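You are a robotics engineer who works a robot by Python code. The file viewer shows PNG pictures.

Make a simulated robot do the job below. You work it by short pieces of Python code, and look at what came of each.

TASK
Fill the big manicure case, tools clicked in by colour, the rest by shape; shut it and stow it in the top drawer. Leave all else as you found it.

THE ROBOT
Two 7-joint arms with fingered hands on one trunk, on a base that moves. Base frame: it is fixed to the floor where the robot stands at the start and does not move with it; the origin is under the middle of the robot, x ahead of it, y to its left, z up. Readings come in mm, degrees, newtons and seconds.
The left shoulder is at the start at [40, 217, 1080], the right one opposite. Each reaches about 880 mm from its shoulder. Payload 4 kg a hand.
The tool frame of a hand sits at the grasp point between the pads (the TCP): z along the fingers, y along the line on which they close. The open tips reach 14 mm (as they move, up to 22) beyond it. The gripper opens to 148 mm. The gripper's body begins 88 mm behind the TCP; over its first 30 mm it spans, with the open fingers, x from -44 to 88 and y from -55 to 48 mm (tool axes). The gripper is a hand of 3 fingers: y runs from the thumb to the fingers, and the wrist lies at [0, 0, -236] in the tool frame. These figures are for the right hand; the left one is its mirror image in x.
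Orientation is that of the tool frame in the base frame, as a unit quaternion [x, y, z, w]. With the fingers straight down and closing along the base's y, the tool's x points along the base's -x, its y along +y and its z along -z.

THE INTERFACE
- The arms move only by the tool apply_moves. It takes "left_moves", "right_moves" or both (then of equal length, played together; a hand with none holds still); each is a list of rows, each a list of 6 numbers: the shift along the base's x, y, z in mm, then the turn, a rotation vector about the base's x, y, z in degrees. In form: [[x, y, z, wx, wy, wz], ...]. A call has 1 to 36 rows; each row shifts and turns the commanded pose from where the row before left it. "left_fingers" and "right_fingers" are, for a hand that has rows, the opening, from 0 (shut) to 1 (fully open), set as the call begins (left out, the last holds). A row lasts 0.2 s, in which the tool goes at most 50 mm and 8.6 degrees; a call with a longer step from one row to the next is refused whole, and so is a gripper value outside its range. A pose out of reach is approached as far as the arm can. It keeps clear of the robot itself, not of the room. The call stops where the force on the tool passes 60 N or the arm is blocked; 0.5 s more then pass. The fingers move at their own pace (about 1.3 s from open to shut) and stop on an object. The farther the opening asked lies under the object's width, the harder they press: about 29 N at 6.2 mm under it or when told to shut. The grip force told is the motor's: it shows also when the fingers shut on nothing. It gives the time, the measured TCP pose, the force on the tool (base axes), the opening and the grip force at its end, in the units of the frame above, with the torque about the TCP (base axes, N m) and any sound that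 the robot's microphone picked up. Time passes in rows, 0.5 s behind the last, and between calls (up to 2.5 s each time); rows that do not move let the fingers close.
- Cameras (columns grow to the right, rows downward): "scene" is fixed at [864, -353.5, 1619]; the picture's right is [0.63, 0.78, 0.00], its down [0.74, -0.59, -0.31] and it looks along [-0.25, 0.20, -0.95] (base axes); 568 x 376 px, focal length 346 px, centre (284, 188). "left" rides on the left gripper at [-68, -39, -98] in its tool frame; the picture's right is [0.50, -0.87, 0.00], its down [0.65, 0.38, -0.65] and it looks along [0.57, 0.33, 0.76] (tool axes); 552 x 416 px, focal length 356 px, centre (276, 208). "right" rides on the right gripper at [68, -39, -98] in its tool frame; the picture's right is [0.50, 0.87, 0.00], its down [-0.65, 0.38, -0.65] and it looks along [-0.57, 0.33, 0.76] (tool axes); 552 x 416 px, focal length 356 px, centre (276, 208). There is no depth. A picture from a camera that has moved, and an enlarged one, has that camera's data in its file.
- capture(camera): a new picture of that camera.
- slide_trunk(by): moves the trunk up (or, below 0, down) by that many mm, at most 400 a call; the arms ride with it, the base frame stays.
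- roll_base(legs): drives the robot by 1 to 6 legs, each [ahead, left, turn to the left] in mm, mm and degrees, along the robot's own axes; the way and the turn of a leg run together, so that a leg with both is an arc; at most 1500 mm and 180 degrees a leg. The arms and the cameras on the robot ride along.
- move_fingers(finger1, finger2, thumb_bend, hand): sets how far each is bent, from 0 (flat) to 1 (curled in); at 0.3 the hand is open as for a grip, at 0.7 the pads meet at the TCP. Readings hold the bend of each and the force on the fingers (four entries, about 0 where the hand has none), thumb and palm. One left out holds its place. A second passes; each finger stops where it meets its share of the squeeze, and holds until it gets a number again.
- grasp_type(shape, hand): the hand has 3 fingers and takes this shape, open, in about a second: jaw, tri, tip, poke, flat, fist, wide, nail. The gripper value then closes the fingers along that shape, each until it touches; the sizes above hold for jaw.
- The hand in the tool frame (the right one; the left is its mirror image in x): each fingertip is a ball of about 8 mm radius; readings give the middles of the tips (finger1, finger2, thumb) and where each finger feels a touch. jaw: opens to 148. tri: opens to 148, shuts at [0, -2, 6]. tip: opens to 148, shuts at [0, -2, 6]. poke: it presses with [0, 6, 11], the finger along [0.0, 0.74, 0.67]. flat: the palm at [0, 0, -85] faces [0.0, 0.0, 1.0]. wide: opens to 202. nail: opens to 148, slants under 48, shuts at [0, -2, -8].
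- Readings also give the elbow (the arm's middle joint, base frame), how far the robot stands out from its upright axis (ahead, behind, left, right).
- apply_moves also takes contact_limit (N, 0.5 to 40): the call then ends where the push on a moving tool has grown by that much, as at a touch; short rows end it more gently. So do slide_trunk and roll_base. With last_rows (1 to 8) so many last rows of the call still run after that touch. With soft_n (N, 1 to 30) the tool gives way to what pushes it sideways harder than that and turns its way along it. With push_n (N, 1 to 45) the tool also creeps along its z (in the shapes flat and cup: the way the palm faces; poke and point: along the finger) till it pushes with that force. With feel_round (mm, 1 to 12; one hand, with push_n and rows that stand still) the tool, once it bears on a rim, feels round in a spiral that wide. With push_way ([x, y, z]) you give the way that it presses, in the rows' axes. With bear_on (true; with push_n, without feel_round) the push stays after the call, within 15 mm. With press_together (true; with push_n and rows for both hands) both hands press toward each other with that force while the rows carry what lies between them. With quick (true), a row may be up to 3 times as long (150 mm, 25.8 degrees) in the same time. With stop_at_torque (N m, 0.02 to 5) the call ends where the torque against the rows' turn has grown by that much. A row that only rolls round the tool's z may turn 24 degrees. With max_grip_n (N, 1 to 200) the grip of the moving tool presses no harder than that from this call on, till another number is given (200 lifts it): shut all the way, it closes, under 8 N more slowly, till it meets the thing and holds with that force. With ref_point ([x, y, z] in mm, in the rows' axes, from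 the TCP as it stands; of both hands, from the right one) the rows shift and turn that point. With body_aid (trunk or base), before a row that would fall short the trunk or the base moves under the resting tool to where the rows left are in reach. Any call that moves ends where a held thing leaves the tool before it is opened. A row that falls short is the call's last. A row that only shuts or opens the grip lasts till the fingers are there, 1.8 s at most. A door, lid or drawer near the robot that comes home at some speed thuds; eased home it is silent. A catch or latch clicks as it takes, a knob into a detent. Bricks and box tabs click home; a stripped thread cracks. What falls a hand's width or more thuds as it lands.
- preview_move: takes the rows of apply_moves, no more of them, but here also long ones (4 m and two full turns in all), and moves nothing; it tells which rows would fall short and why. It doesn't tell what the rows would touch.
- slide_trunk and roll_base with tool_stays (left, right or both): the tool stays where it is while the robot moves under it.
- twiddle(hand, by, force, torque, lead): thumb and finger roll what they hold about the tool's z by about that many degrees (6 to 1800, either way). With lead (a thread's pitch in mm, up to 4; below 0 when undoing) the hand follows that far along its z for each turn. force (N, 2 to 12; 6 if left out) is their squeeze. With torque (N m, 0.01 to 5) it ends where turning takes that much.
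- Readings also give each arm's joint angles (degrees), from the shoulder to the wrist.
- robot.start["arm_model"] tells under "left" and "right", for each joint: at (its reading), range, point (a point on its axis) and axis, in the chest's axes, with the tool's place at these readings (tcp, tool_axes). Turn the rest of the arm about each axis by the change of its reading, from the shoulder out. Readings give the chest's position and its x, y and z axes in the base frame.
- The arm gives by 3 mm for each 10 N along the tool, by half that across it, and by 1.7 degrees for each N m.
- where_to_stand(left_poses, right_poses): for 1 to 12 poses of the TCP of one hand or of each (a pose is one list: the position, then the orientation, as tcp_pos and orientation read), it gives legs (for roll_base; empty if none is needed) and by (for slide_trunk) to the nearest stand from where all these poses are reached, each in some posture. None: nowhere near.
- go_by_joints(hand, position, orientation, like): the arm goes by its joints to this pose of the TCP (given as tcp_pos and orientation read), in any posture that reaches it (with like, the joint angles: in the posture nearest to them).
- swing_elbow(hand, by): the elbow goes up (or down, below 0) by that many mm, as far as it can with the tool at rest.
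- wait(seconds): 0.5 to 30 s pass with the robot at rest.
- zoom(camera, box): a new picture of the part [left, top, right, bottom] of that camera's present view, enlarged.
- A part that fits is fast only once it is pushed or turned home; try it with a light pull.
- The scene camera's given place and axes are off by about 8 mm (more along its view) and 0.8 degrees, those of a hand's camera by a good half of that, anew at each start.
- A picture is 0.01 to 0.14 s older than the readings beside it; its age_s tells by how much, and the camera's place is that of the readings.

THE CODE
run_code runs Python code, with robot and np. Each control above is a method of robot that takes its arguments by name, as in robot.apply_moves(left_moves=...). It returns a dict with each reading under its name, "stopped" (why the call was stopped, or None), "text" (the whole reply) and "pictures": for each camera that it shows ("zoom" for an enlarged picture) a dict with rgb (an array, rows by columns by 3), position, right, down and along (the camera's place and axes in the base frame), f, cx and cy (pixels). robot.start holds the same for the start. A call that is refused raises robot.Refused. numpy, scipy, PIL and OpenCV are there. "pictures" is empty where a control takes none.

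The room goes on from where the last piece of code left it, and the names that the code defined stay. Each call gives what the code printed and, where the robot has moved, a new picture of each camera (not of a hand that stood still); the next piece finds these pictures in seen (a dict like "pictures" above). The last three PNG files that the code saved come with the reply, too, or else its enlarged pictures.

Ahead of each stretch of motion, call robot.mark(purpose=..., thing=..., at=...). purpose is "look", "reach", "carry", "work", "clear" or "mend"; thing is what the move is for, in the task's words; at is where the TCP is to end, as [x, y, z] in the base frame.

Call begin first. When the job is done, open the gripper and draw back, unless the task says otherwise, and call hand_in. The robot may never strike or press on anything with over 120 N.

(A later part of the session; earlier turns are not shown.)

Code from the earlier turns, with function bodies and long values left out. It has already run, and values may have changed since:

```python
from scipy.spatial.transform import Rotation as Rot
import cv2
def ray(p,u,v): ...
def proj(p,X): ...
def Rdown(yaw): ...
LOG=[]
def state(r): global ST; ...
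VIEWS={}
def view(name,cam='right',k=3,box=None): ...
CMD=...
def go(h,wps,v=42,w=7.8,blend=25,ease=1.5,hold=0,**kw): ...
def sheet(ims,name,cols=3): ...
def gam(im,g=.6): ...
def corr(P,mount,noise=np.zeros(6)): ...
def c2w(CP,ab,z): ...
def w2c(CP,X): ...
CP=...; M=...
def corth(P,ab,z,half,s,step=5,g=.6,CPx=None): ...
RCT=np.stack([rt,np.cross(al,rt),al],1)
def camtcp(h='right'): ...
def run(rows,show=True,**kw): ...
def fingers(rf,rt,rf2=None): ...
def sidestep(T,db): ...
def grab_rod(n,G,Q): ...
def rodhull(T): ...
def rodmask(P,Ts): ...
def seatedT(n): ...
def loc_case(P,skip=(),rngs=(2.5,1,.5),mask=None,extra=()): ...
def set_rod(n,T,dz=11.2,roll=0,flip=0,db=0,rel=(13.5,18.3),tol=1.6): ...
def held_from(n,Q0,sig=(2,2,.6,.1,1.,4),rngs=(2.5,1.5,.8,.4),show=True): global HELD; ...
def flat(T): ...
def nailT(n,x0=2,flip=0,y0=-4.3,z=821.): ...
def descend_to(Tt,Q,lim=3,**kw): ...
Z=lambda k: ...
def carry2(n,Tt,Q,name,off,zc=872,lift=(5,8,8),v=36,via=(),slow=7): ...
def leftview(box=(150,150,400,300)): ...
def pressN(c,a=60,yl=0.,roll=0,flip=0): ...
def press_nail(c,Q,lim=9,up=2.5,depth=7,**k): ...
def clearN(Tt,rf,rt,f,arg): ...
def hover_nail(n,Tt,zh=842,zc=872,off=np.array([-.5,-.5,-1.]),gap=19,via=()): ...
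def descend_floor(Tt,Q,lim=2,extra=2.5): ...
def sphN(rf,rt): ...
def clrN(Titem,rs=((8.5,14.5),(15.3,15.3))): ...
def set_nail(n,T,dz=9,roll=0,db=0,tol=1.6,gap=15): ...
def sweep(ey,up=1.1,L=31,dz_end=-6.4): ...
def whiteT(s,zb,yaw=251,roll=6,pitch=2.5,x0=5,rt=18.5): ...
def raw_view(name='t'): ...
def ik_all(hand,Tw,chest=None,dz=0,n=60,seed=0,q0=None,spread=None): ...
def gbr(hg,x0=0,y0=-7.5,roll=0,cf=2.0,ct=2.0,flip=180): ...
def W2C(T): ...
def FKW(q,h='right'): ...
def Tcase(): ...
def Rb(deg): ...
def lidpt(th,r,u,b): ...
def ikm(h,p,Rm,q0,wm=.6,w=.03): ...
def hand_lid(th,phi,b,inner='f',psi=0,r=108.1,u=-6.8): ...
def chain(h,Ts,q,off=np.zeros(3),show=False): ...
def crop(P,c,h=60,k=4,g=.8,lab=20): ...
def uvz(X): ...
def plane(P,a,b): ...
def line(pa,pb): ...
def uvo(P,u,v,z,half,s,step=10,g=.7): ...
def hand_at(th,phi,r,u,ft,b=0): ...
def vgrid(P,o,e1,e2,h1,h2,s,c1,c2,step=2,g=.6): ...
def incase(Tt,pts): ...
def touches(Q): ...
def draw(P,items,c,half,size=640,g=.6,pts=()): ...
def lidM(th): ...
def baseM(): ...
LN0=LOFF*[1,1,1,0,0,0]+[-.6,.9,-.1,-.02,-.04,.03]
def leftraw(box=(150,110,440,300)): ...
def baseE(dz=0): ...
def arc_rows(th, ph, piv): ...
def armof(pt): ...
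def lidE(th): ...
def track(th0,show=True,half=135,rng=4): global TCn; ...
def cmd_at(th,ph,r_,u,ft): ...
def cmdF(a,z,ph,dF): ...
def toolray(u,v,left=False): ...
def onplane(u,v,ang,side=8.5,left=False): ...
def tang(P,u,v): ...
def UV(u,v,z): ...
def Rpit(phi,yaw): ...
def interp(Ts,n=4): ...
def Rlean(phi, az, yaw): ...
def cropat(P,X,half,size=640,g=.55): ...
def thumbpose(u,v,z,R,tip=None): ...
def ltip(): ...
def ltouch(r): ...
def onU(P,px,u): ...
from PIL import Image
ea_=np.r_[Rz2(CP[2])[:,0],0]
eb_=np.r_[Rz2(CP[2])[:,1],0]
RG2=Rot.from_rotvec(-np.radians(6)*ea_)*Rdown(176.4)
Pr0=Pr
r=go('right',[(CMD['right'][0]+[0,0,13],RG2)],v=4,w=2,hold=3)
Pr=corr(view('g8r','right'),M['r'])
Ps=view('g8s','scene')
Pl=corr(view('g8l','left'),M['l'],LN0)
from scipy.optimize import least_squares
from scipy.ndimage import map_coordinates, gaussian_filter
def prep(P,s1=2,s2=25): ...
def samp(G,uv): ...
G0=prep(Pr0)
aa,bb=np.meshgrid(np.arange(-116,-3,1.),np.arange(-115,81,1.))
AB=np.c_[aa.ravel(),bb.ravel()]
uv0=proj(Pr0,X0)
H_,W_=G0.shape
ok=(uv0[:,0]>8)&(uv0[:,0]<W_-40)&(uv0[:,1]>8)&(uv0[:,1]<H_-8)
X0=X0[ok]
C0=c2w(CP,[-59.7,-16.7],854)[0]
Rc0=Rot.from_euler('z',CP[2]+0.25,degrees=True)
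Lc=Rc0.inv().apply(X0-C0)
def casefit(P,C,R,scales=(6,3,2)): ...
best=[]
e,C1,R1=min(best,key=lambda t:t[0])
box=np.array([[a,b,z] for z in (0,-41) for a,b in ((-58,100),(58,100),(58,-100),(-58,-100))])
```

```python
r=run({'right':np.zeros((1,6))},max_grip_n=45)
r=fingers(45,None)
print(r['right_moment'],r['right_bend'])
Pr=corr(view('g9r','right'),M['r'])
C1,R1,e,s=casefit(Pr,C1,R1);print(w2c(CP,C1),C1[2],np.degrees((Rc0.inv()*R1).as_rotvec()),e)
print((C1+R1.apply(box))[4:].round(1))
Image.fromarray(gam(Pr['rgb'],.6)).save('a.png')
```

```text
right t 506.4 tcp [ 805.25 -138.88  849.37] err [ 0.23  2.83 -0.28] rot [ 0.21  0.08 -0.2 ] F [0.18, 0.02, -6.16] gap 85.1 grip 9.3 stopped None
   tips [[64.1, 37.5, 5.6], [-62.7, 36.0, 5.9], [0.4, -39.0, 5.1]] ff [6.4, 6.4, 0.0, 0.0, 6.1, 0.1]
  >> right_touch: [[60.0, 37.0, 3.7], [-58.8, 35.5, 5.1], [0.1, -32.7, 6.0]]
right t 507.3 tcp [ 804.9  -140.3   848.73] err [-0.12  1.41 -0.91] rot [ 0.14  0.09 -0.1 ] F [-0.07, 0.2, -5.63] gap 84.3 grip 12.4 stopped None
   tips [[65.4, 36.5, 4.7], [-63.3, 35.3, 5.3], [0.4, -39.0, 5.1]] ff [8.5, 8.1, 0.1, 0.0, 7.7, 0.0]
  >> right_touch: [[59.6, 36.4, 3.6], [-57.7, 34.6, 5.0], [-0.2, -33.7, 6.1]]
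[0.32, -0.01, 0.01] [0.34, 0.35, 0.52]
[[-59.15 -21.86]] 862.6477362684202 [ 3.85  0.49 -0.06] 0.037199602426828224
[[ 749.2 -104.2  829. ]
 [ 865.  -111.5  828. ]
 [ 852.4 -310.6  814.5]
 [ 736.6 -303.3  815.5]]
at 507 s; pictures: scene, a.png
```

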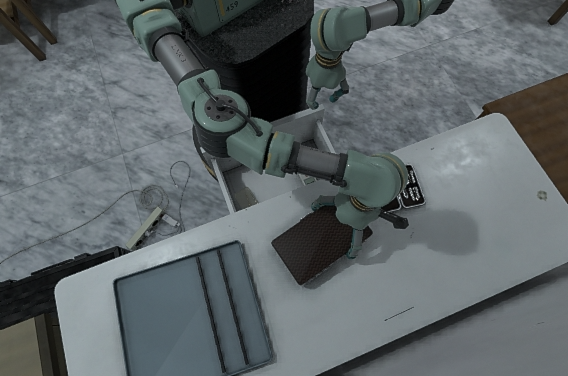

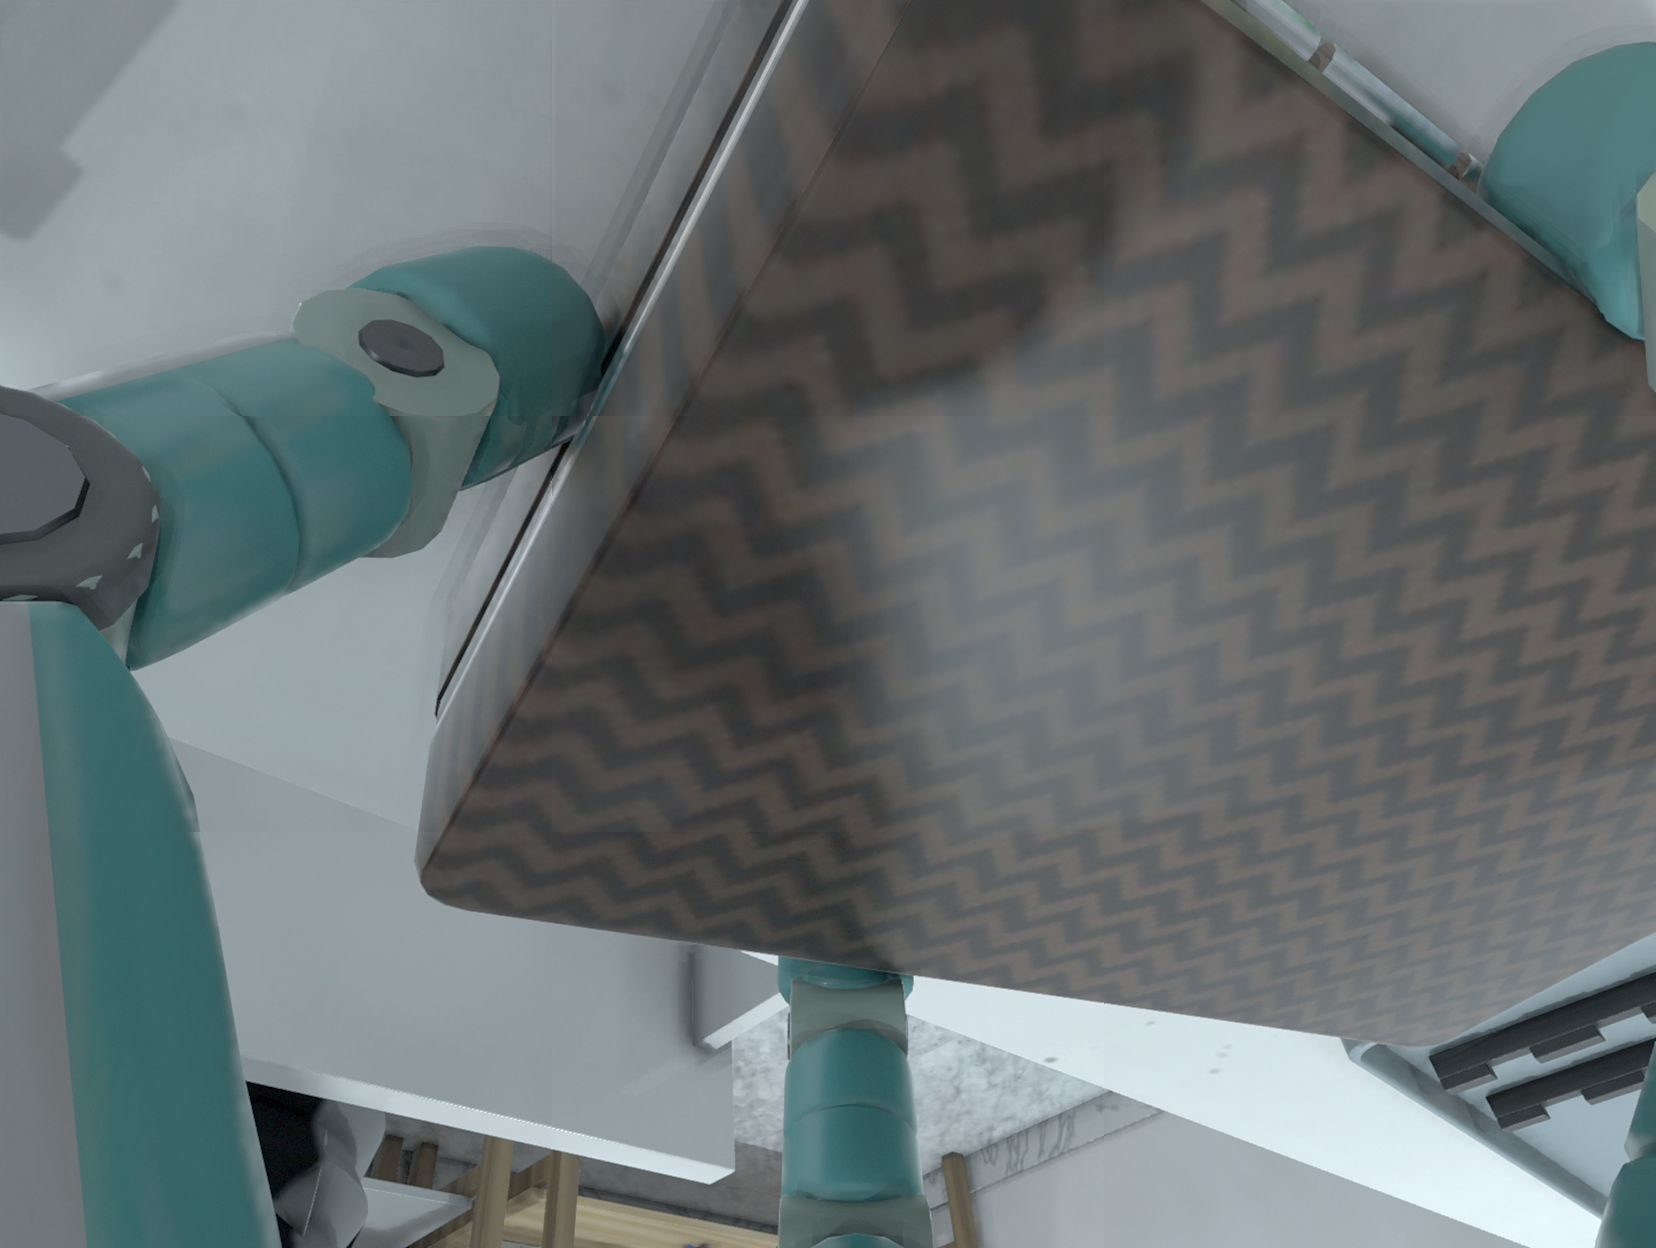

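```python
def relcase(P,C,R):
    p,Rh=camtcp('right');return Rh.inv().apply(C-p),Rh.inv()*R
rel1=relcase(Pr,C1,R1)
robot.mark(purpose='carry',thing='big manicure case',at=(CMD['right'][0]+[0,0,18]).tolist())
r=go('right',[(CMD['right'][0]+[0,0,18],RG2)],v=5,w=2,hold=2)
def caseobs(name,rel):
    global Pr
    Pr=corr(view(name,'right'),M['r']);p,Rh=camtcp('right')
    C,R,e,s=casefit(Pr,p+Rh.apply(rel[0]),Rh*rel[1]);n=relcase(Pr,C,R)
    print('case',uvz(C),'e',round(e,3),'rel',n[0],'d',n[0]-rel[0],np.degrees((rel[1].inv()*n[1]).as_rotvec()),'M',ST['right_moment'])
    return C,R,n
C2,R2,rel2=caseobs('g10r',rel1)
print((C2+R2.apply(box))[4:].round(1))
Image.fromarray(gam(Pr['rgb'],.6)).save('a.png')
```

```text
right t 509.0 tcp [ 804.78 -139.88  866.55] err [-0.24  1.83 -1.1 ] rot [ 0.1   0.15 -0.26] F [-0.33, -0.52, -5.34] gap 84.7 grip 13.0 stopped None
   tips [[65.4, 36.5, 4.7], [-63.4, 34.8, 4.9], [1.0, -39.9, 5.1]] ff [8.5, 8.7, 0.1, 0.0, 7.9, 0.1]
  >> right_touch: [[58.9, 35.5, 4.0], [-58.4, 35.4, 5.4], [0.0, -34.9, 6.8]]
case [827.52  28.09 878.39] e 0.041 rel [ 0.67 71.97 -4.46] d [0.1  0.93 2.24] [3.74 0.24 0.32] M [0.24, 0.05, -0.03]
[[ 748.7 -103.1  851.6]
 [ 864.4 -110.   850.1]
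 [ 852.3 -307.9  823.9]
 [ 736.5 -301.   825.4]]
at 509 s; pictures: scene, right, a.png
```

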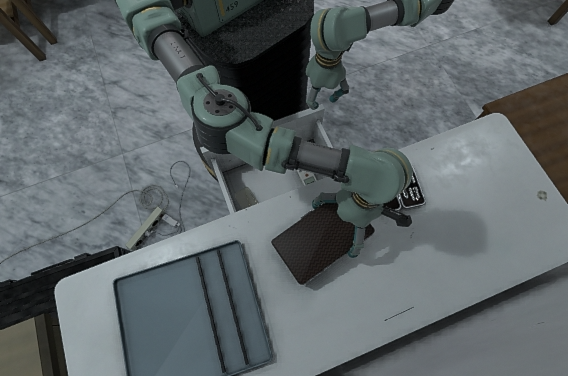

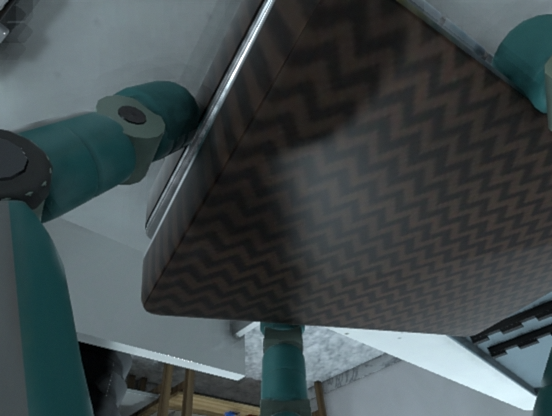

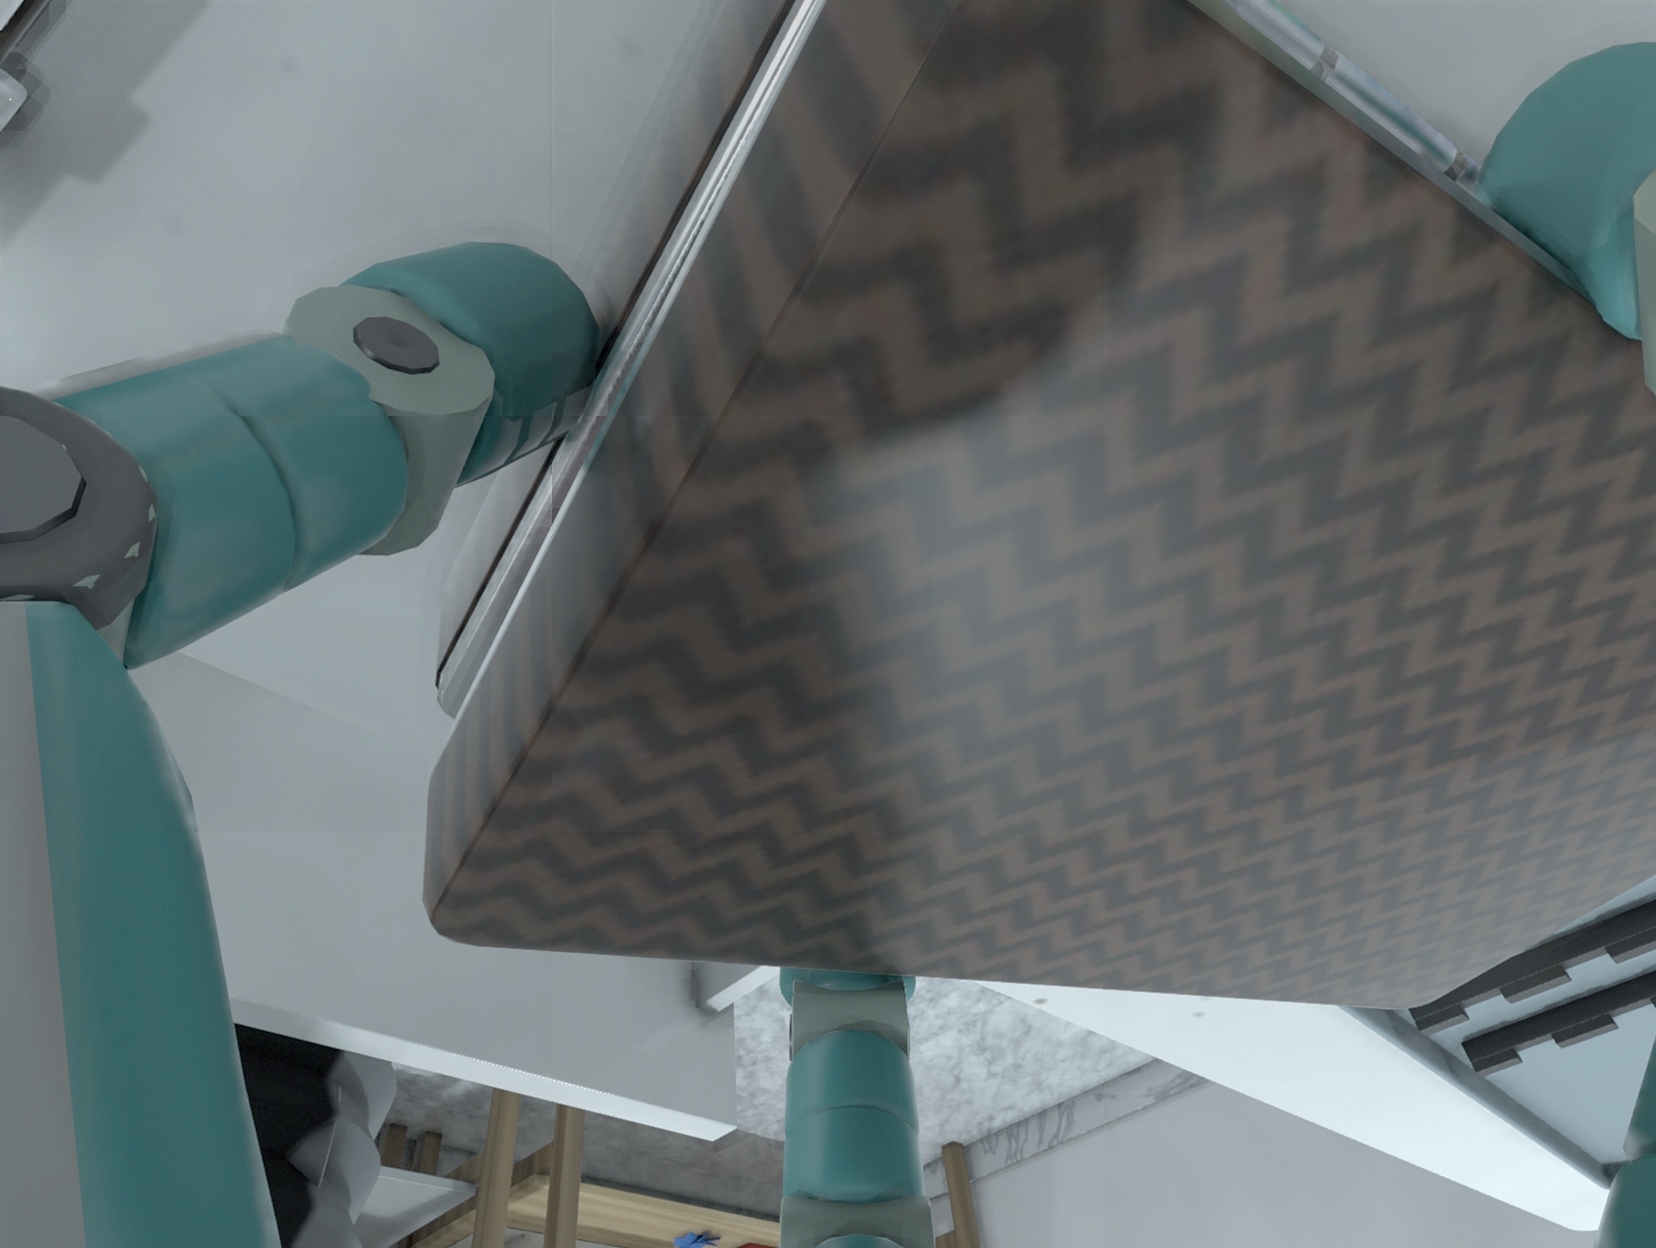

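```python
print(ST['text'].split('chest axes')[1])
Ps=view('g10s','scene')
z=robot.zoom(camera='scene',box=[255,185,395,295])['pictures']['zoom']
Image.fromarray(gam(z['rgb'],.6)).resize((1400,1100),Image.BICUBIC).save('a.png')
for L in LOG:
    if 'click' in L['text'].lower(): 
        t=[l for l in L['text'].split('\n') if 'click' in l.lower()]
        print(L['time_s'],t,L.get('right_contact_force'),L.get('right_mean force'),L['stopped'])
```

```text
: [[1.0, 0.0005, -0.0059], [-0.0005, 1.0, 0.0002], [0.0059, -0.0002, 1.0]]
429.2 ['heard: click'] [0.4, -0.4, -0.3] [-0.05, -0.07, 0.26] None
at 509 s; pictures: a.png
```

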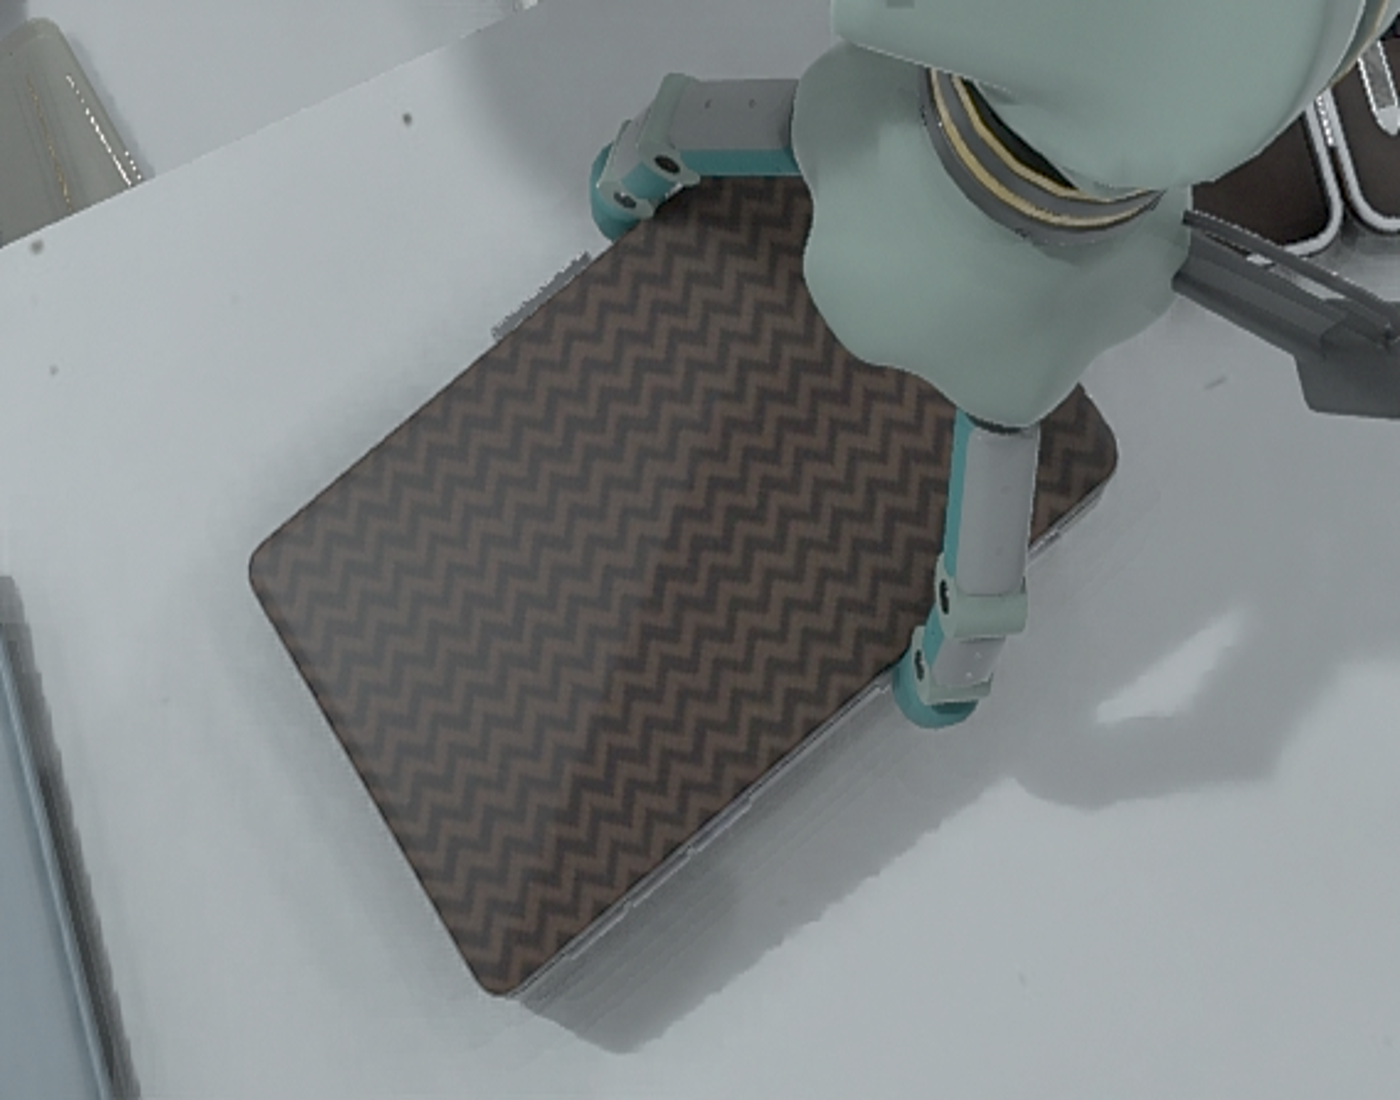

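```python
for L in LOG:
    if 414<L['time_s']<436:
        print(L['time_s'],'R',L['right_tcp_pos'],L['right_contact_force'],L['right_finger forces'],'| L',L['left_tcp_pos'],L['left_contact_force'],L['left_finger forces'],L['stopped'],[l for l in L['text'].split('\n') if 'heard' in l])
z=robot.zoom(camera='right',box=[120,120,240,330])['pictures']['zoom']
Image.fromarray(gam(z['rgb'],.55)).save('a.png')
```

```text
415.1 R [912.1, -194.8, 941.4] [1.6, -0.2, 1.0] [0.0, 0.0, 0.1, 0.0, 1.8, 0.0] | L [737.6, 116.8, 962.7] [0.9, 0.1, -0.2] [0.1, 0.0, 0.0, 0.0, 0.0, 0.1] None []
418.6 R [844.9, -190.1, 958.2] [0.8, 0.4, 1.1] [0.1, 0.1, 0.1, 0.0, 1.7, 0.0] | L [737.5, 116.8, 962.8] [-1.2, 0.2, -1.0] [0.0, 0.0, 0.0, 0.0, 0.0, 0.1] None []
420.3 R [844.8, -190.2, 957.8] [-0.4, 0.9, 0.4] [0.0, 0.1, 0.1, 0.0, 0.0, 0.0] | L [737.5, 116.8, 962.8] [0.2, -0.5, -0.5] [0.0, 0.0, 0.0, 0.0, 0.0, 0.0] None []
424.2 R [777.4, -184.8, 894.0] [-0.4, 0.4, -1.0] [0.1, 0.2, 0.0, 0.0, 0.0, 0.0] | L [737.6, 116.8, 962.7] [0.1, 0.2, -1.0] [0.0, 0.1, 0.1, 0.0, 0.0, 0.1] None []
425.6 R [777.4, -184.8, 894.1] [-1.4, 0.0, -0.6] [0.4, 0.3, 0.1, 0.0, 0.0, 0.0] | L [737.5, 116.8, 962.7] [0.2, -1.1, 0.7] [0.0, 0.0, 0.0, 0.0, 0.0, 0.0] None []
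429.2 R [746.7, -183.9, 848.0] [0.4, -0.4, -0.3] [0.1, 0.1, 0.0, 0.0, 0.0, 0.0] | L [737.5, 116.8, 962.7] [-0.1, 0.1, 0.1] [0.0, 0.1, 0.0, 0.0, 0.0, 0.0] None ['heard: click']
432.3 R [819.4, -350.5, 931.7] [1.3, -0.5, -0.6] [0.0, 0.0, 0.0, 0.0, 0.1, 0.1] | L [736.2, 116.8, 962.5] [0.8, 0.6, -0.8] [0.0, 0.1, 0.0, 0.0, 0.1, 0.0] None []
434.5 R [595.0, -321.8, 932.8] [0.4, 0.0, -0.1] [0.1, 0.0, 0.0, 0.1, 0.0, 0.0] | L [511.8, 144.1, 963.6] [-1.3, 0.1, 0.7] [0.0, 0.0, 0.1, 0.0, 0.0, 0.1] None []
at 509 s; pictures: a.png
```

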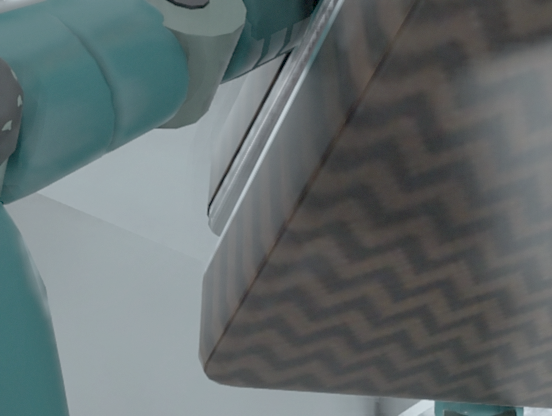

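```python
print(M.keys(), [k for k in VIEWS.keys()][-60:])
def toolray(P,uv):
    # ray in tool frame for right cam
    d=ray(P,uv) if False else None
    dc=np.array([(uv[0]-P['cx'])/P['f'],(uv[1]-P['cy'])/P['f'],1.])
    Rm=Rot.from_rotvec(np.radians(M['r'][3:])).as_matrix()
    return np.array([68,-39,-98.])+RCT@M['r'][:3],RCT@Rm@dc
def onplane(P,uv,n,d):
    o,v=toolray(P,uv);t=(d-o@n)/(v@n);return o+t*v
nx=np.array([1.,0,0])
for nm,pts in (('n0r',[(614,436),(241,510)]),('g10r',[(395,343),(10,485)]),('g1r',[(242,268)]),('g0r',[(255,278)])):
    print(nm,VIEWS[nm]['tips'][2],[onplane(VIEWS[nm],q,nx,10.5).round(1) for q in pts])
big=[k for k,P in VIEWS.items() if P.get('tips') is not None and abs(P['tips'][2][1])>60]
print(big)
z=robot.zoom(camera='scene',box=[305,185,375,265])['pictures']['zoom']
Image.fromarray(gam(z['rgb'],.6)).resize((1050,1200),Image.BICUBIC).save('a.png');print(z['rgb'].shape)
```

```text
dict_keys(['s', 'r', 'l']) ['v1', 'l1', 'v0', 'v2', 'l2', 's', 'v3', 'v4', 'g1', 'h1', 'l3', 'g2', 'g3', 'lx', 'h2', 'q', 't', 'g', 'h', 'lw', 'lt', 'lw2', 's2', 'la', 'pr', 'lb0', 'lb1', 'lb2', 'lb3', 'lb4', 's3', 'lb', 'pr2', 'lc', 'n0l', 'n0r', 'n0s', 'n1r', 'g0r', 'g0l', 'g0s', 'g1r', 'g1l', 'g1s', 'g2r', 'g2s', 'g3r', 'g4r', 'g5r', 'g6r', 'g7r', 'g8r', 'g8s', 'g8l', 'g9r', 'g10r', 'g10s']
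n0r [ -0.5 -20.1   5.6] [array([ 10.5, -30.4, -19.7]), array([ 10.5, -50.1, -44.4])]
g10r [  1.  -39.9   5.1] [array([ 10.5, -48.2, -20.9]), array([ 10.5, -59.9, -49.1])]
g1r [  0.1 -51.1   5.8] [array([ 10.5, -59.6, -20.4])]
g0r [  0.1 -51.1   5.8] [array([ 10.5, -58.5, -20.9])]
['v1', 'l1', 'v2', 'l2', 'l3', 'lx', 'h', 'lw', 'lt', 'lw2', 'la', 'pr', 'lb0', 'lb1', 'lb2', 'lb3', 'lb4']
(376, 568, 3)
at 509 s; pictures: a.png
```

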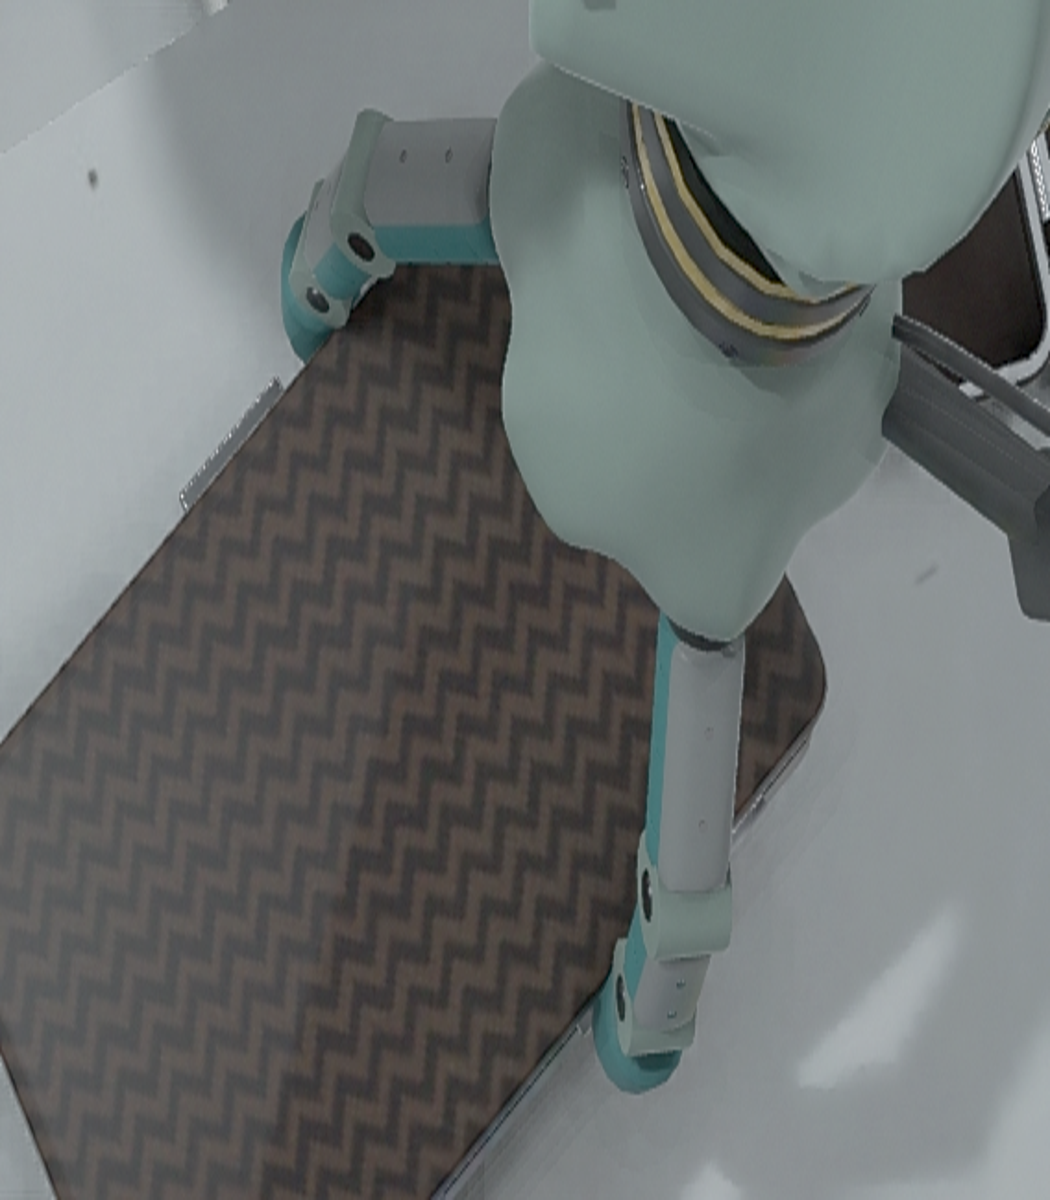

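```python
ims=[]
for k in ['v1','l1','h','lx','la','pr']:
    P=VIEWS[k];print(k,P['tips'],P['rgb'].shape,P['tcp'])
    ims.append(cv2.resize(gam(P['rgb'],.6),(736,555),interpolation=cv2.INTER_AREA))
sheet(ims,'a.png',3)
```

```text
v1 [[ 70.9  41.2   6.4]
 [-70.5  41.8   6.6]
 [  0.3 -82.3   6. ]] (1664, 2208, 3) [ 754.8 -279.7  951.4]
l1 [[-70.2  40.7   5.8]
 [ 71.3  40.9   5.7]
 [  0.1 -82.    5.9]] (1248, 1656, 3) [830.6  16.  961.4]
h [[ 31.9  18.6   5.6]
 [-33.7  19.3   5.9]
 [  0.4 -94.7   0.1]] (1248, 1656, 3) [ 746.7 -183.9  848. ]
lx [[-70.2  40.7   5.8]
 [ 71.3  40.9   5.7]
 [  0.1 -82.    5.9]] (840, 1200, 3) [737.5 116.8 962.7]
la [[-70.2  40.7   5.8]
 [ 71.3  40.9   5.7]
 [  0.1 -82.    5.9]] (960, 1680, 3) [511.8 144.1 963.6]
pr [[ 71.   40.9   5.8]
 [-70.8  40.8   5.3]
 [  0.2 -81.6   6.3]] (1248, 1656, 3) [ 596.5 -321.1  930.8]
at 509 s; pictures: none, as the robot has not moved
```

View a.png

```text
The path a.png is not an absolute path, it should start with `/`. Maybe you meant /a.png?
```

```python
import os;print(os.getcwd(),[ (f,os.path.getsize(f)) for f in os.listdir('.') if f.endswith('png')][:20])
ims=[cv2.resize(gam(VIEWS[k]['rgb'],.6),(640,480),interpolation=cv2.INTER_AREA) for k in ['v1','h','lx','pr']]
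sheet(ims,'d.png',2)
```

```text
/workdir/runs/start0 [('a.png', 2693994), ('c.png', 789010), ('s.png', 69), ('z3.png', 254193), ('z1.png', 273287), ('b2.png', 1389477), ('z2.png', 281030), ('b.png', 743580)]
at 509 s; pictures: d.png
```

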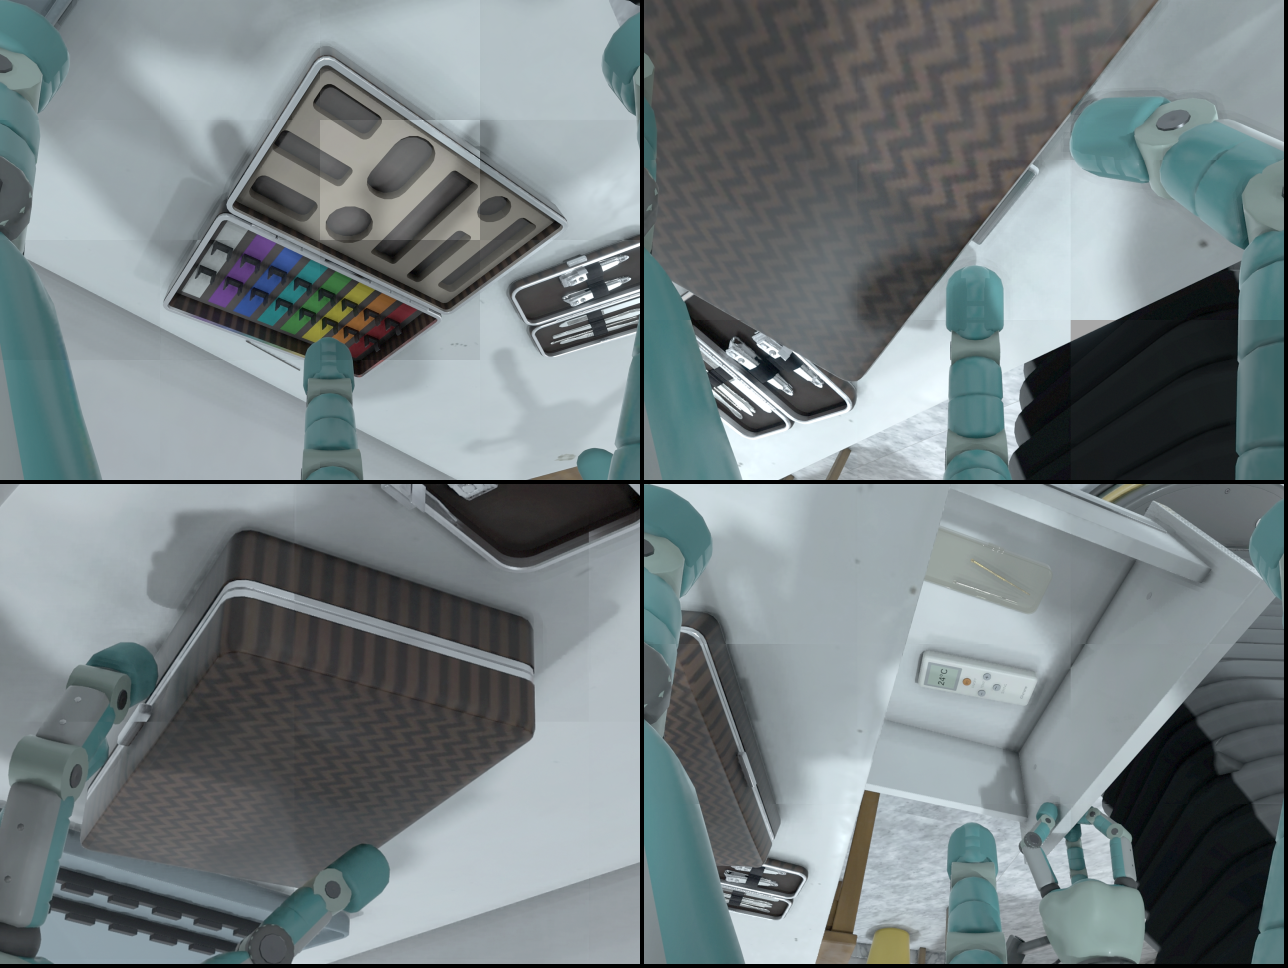

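```python
P=VIEWS['v1']
Image.fromarray(gam(P['rgb'][0:1100,0:500],.6)).save('d.png')
print(onplane(P,(17,225),nx,10.5))
# finger joints from the scene camera, current pose
Pz=corr(robot.zoom(camera='scene',box=[305,185,375,265])['pictures']['zoom'],M['s'])
p,Rh=camtcp('right')
def sc_plane(uv,n,d):
    o,v=ray(Pz,uv[0]*568/1050,uv[1]*376/1200);o=Rh.inv().apply(o-p);v=Rh.inv().apply(v);return o+v*(d-o@n)/(v@n)
for uv,z in (((361,246),-47),((317,298),-21)):
    X=sc_plane(uv,np.array([0,0,1.]),z);print('f2',X, 'r',X[:2]@[-.866,.5],'lat',X[:2]@[.5,.866])
for uv,z in (((646,897),-47),((621,997),-21)):
    X=sc_plane(uv,np.array([0,0,1.]),z);print('f1',X,'r',X[:2]@[.866,.5],'lat',X[:2]@[-.5,.866])
```

```text
[ 10.5  -74.19 -21.22]
f2 [-58.31  42.42 -47.  ] r 71.7068428092107 lat 7.5747540571204155
f2 [-63.18  47.27 -21.  ] r 78.35111787531275 lat 9.34760387438667
f1 [ 54.18  43.2  -47.  ] r 68.51468177071868 lat 10.318696316998867
f1 [ 60.89  47.9  -21.  ] r 76.68397377502173 lat 11.035511846417645
at 509 s; pictures: d.png
```

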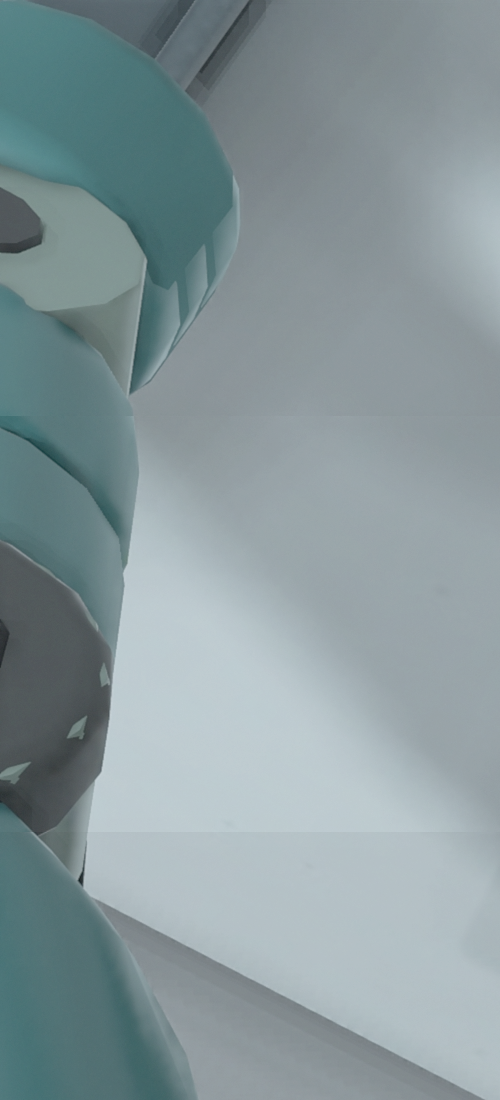

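```python
tz=np.r_[CMD['right'][0][:2],835.0]
robot.mark(purpose='mend',thing='big manicure case',at=tz.tolist())
cmd_before=CMD['right'][0].copy()
r=go('right',[(tz,RG2)],v=4,w=2,contact_limit=14)
print(r['text'].split('chest axes')[1])
C3,R3,rel3=caseobs('g11r',rel1)
print((C3+R3.apply(box))[4:].round(1),np.degrees((Rc0.inv()*R3).as_rotvec()))
Image.fromarray(gam(Pr['rgb'],.6)).save('a.png')
```

```text
right t 511.4 tcp [ 803.39 -139.51  837.7 ] err [-1.63  2.2   2.7 ] rot [-0.61 -0.26 -0.2 ] F [-0.2, 1.5, 2.2] gap 84.1 grip 11.0 stopped None
   tips [[65.4, 36.5, 4.7], [-63.4, 34.8, 4.9], [-0.2, -39.6, 4.6]] ff [7.6, 8.1, 0.1, 0.1, 6.1, 0.0]
  >> right_touch: [[58.5, 34.7, 3.9], [-57.8, 35.4, 4.5], [0.0, -34.0, 5.6]]
  >> heard: click
: [[1.0, 0.0006, -0.0047], [-0.0006, 1.0, -0.0004], [0.0047, 0.0004, 1.0]]
heard: click
case [825.43  30.83 855.35] e 0.026 rel [ 0.69 69.84 -9.69] d [ 0.11 -1.19 -3.  ] [-3.22 -0.1   0.06] M [-0.15, -0.1, 0.0]
[[ 747.9 -104.3  814.2]
 [ 863.7 -111.6  814.2]
 [ 851.  -311.2  814.5]
 [ 735.2 -303.9  814.5]] [-0.1  -0.01 -0.1 ]
at 511 s; pictures: scene, right, a.png
```

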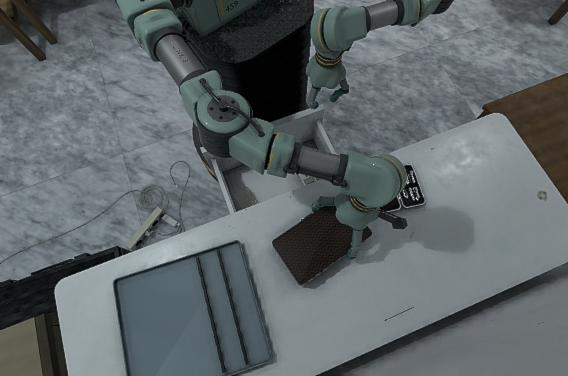

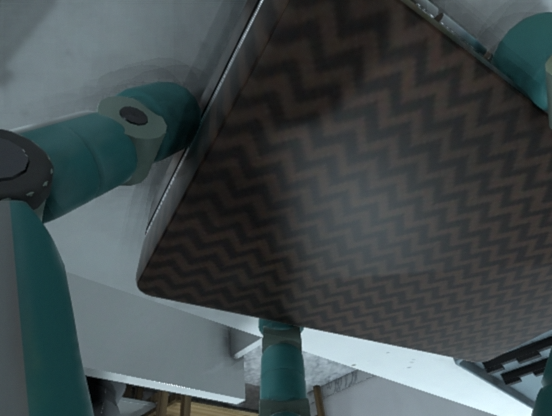

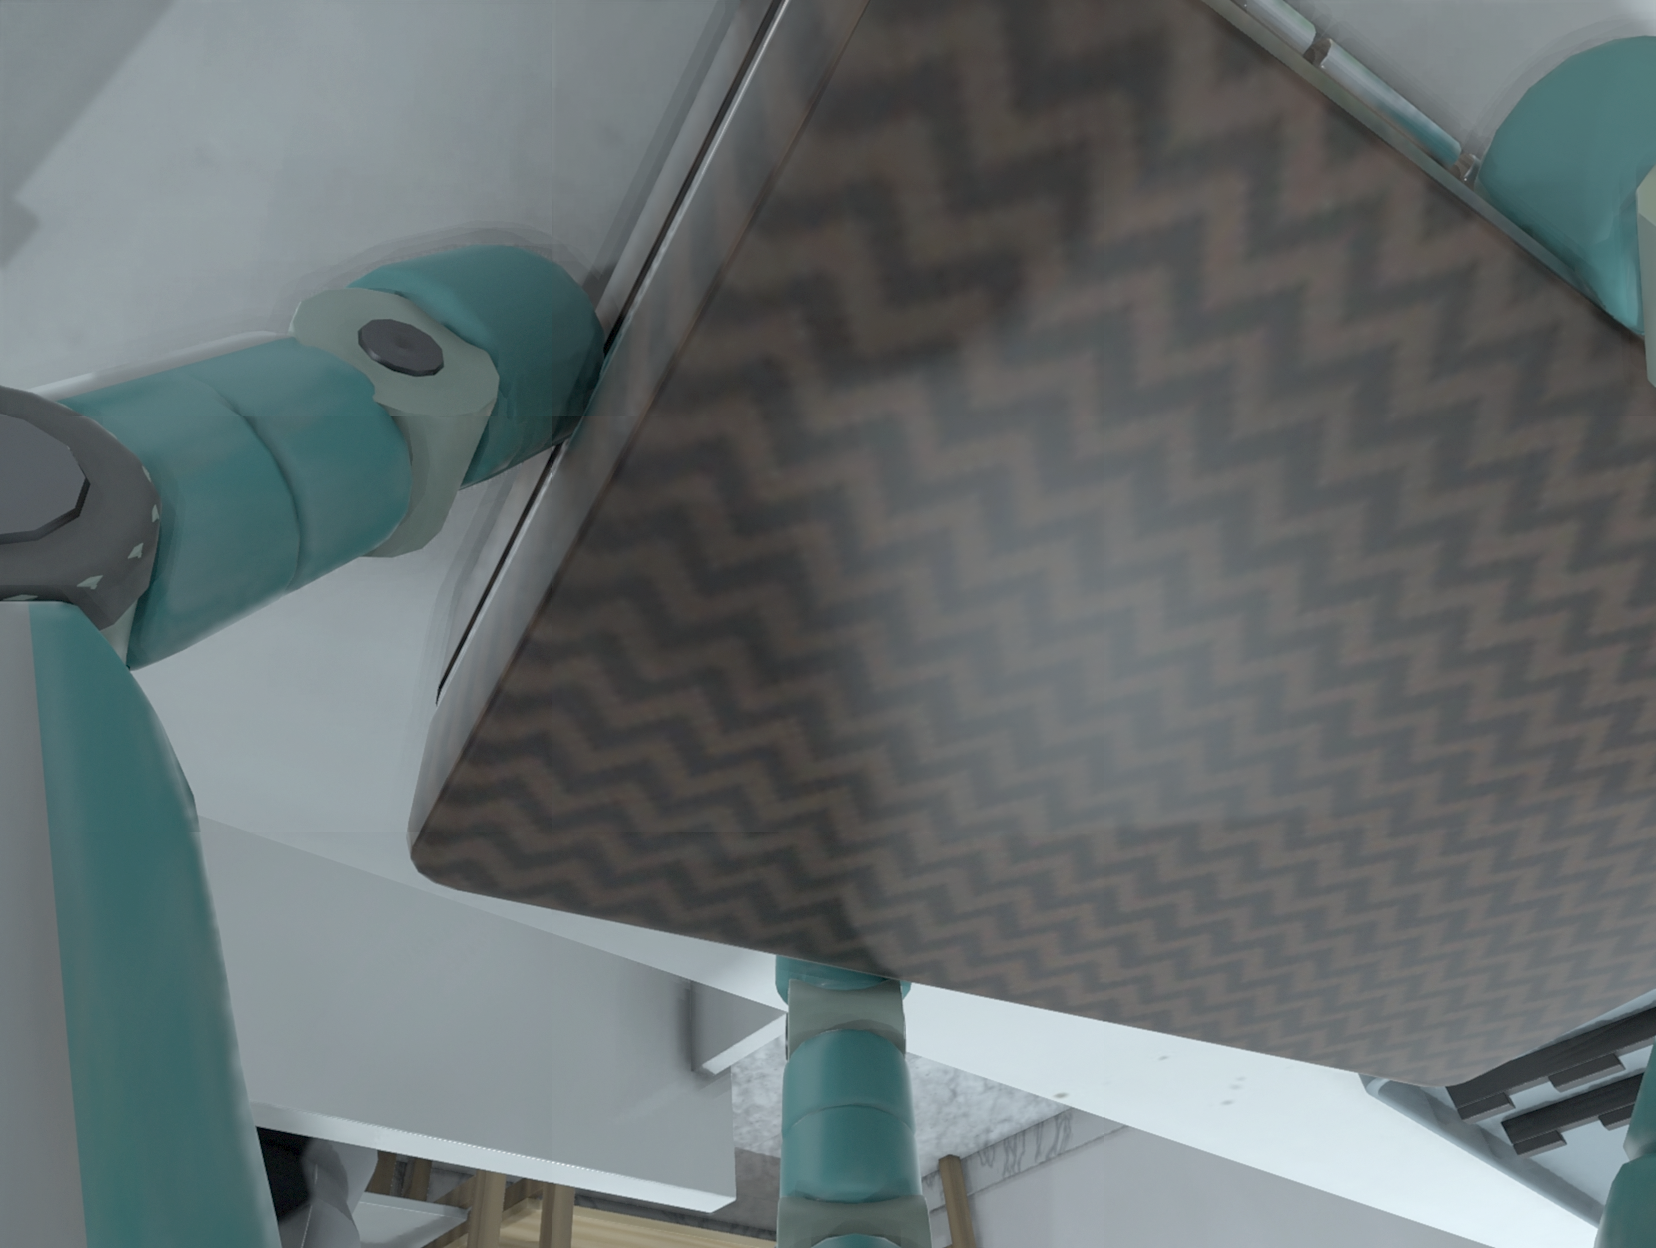

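```python
r=fingers(84,47.5,80)
C3,R3,rel3=caseobs('g12r',rel3)
p,Rh=camtcp('right');print('tcp in case',R3.inv().apply(p-C3),np.degrees((R3.inv()*Rh*Rdown(180).inv()).as_rotvec()))
print((C3+R3.apply(box))[4:].round(1),np.degrees((Rc0.inv()*R3).as_rotvec()))
Image.fromarray(gam(Pr['rgb'],.6)).save('a.png')
```

```text
right t 512.9 tcp [ 805.1  -140.36  834.48] err [ 0.08  1.35 -0.52] rot [ 0.01 -0.28 -0.23] F [-0.43, 0.37, 1.47] gap 100.1 grip 0.0 stopped None
   tips [[74.4, 42.5, 5.6], [-69.0, 40.6, 5.0], [-0.5, -47.1, 4.7]] ff [0.0, 0.0, 0.0, 0.0, 0.0, 0.0]
case [826.72  30.88 855.5 ] e 0.021 rel [  0.25  69.59 -13.85] d [-0.45 -0.26 -4.16] [-0.48 -0.17  0.06] M [-0.02, 0.02, 0.03]
tcp in case [  0.05  67.75 -21.07] [-6.02 -0.09 -0.22]
[[ 749.3 -104.5  814.4]
 [ 865.  -111.8  814.7]
 [ 852.4 -311.4  814.6]
 [ 736.7 -304.1  814.3]] [ 0.04 -0.16 -0.07]
at 513 s; pictures: scene, right, a.png
```

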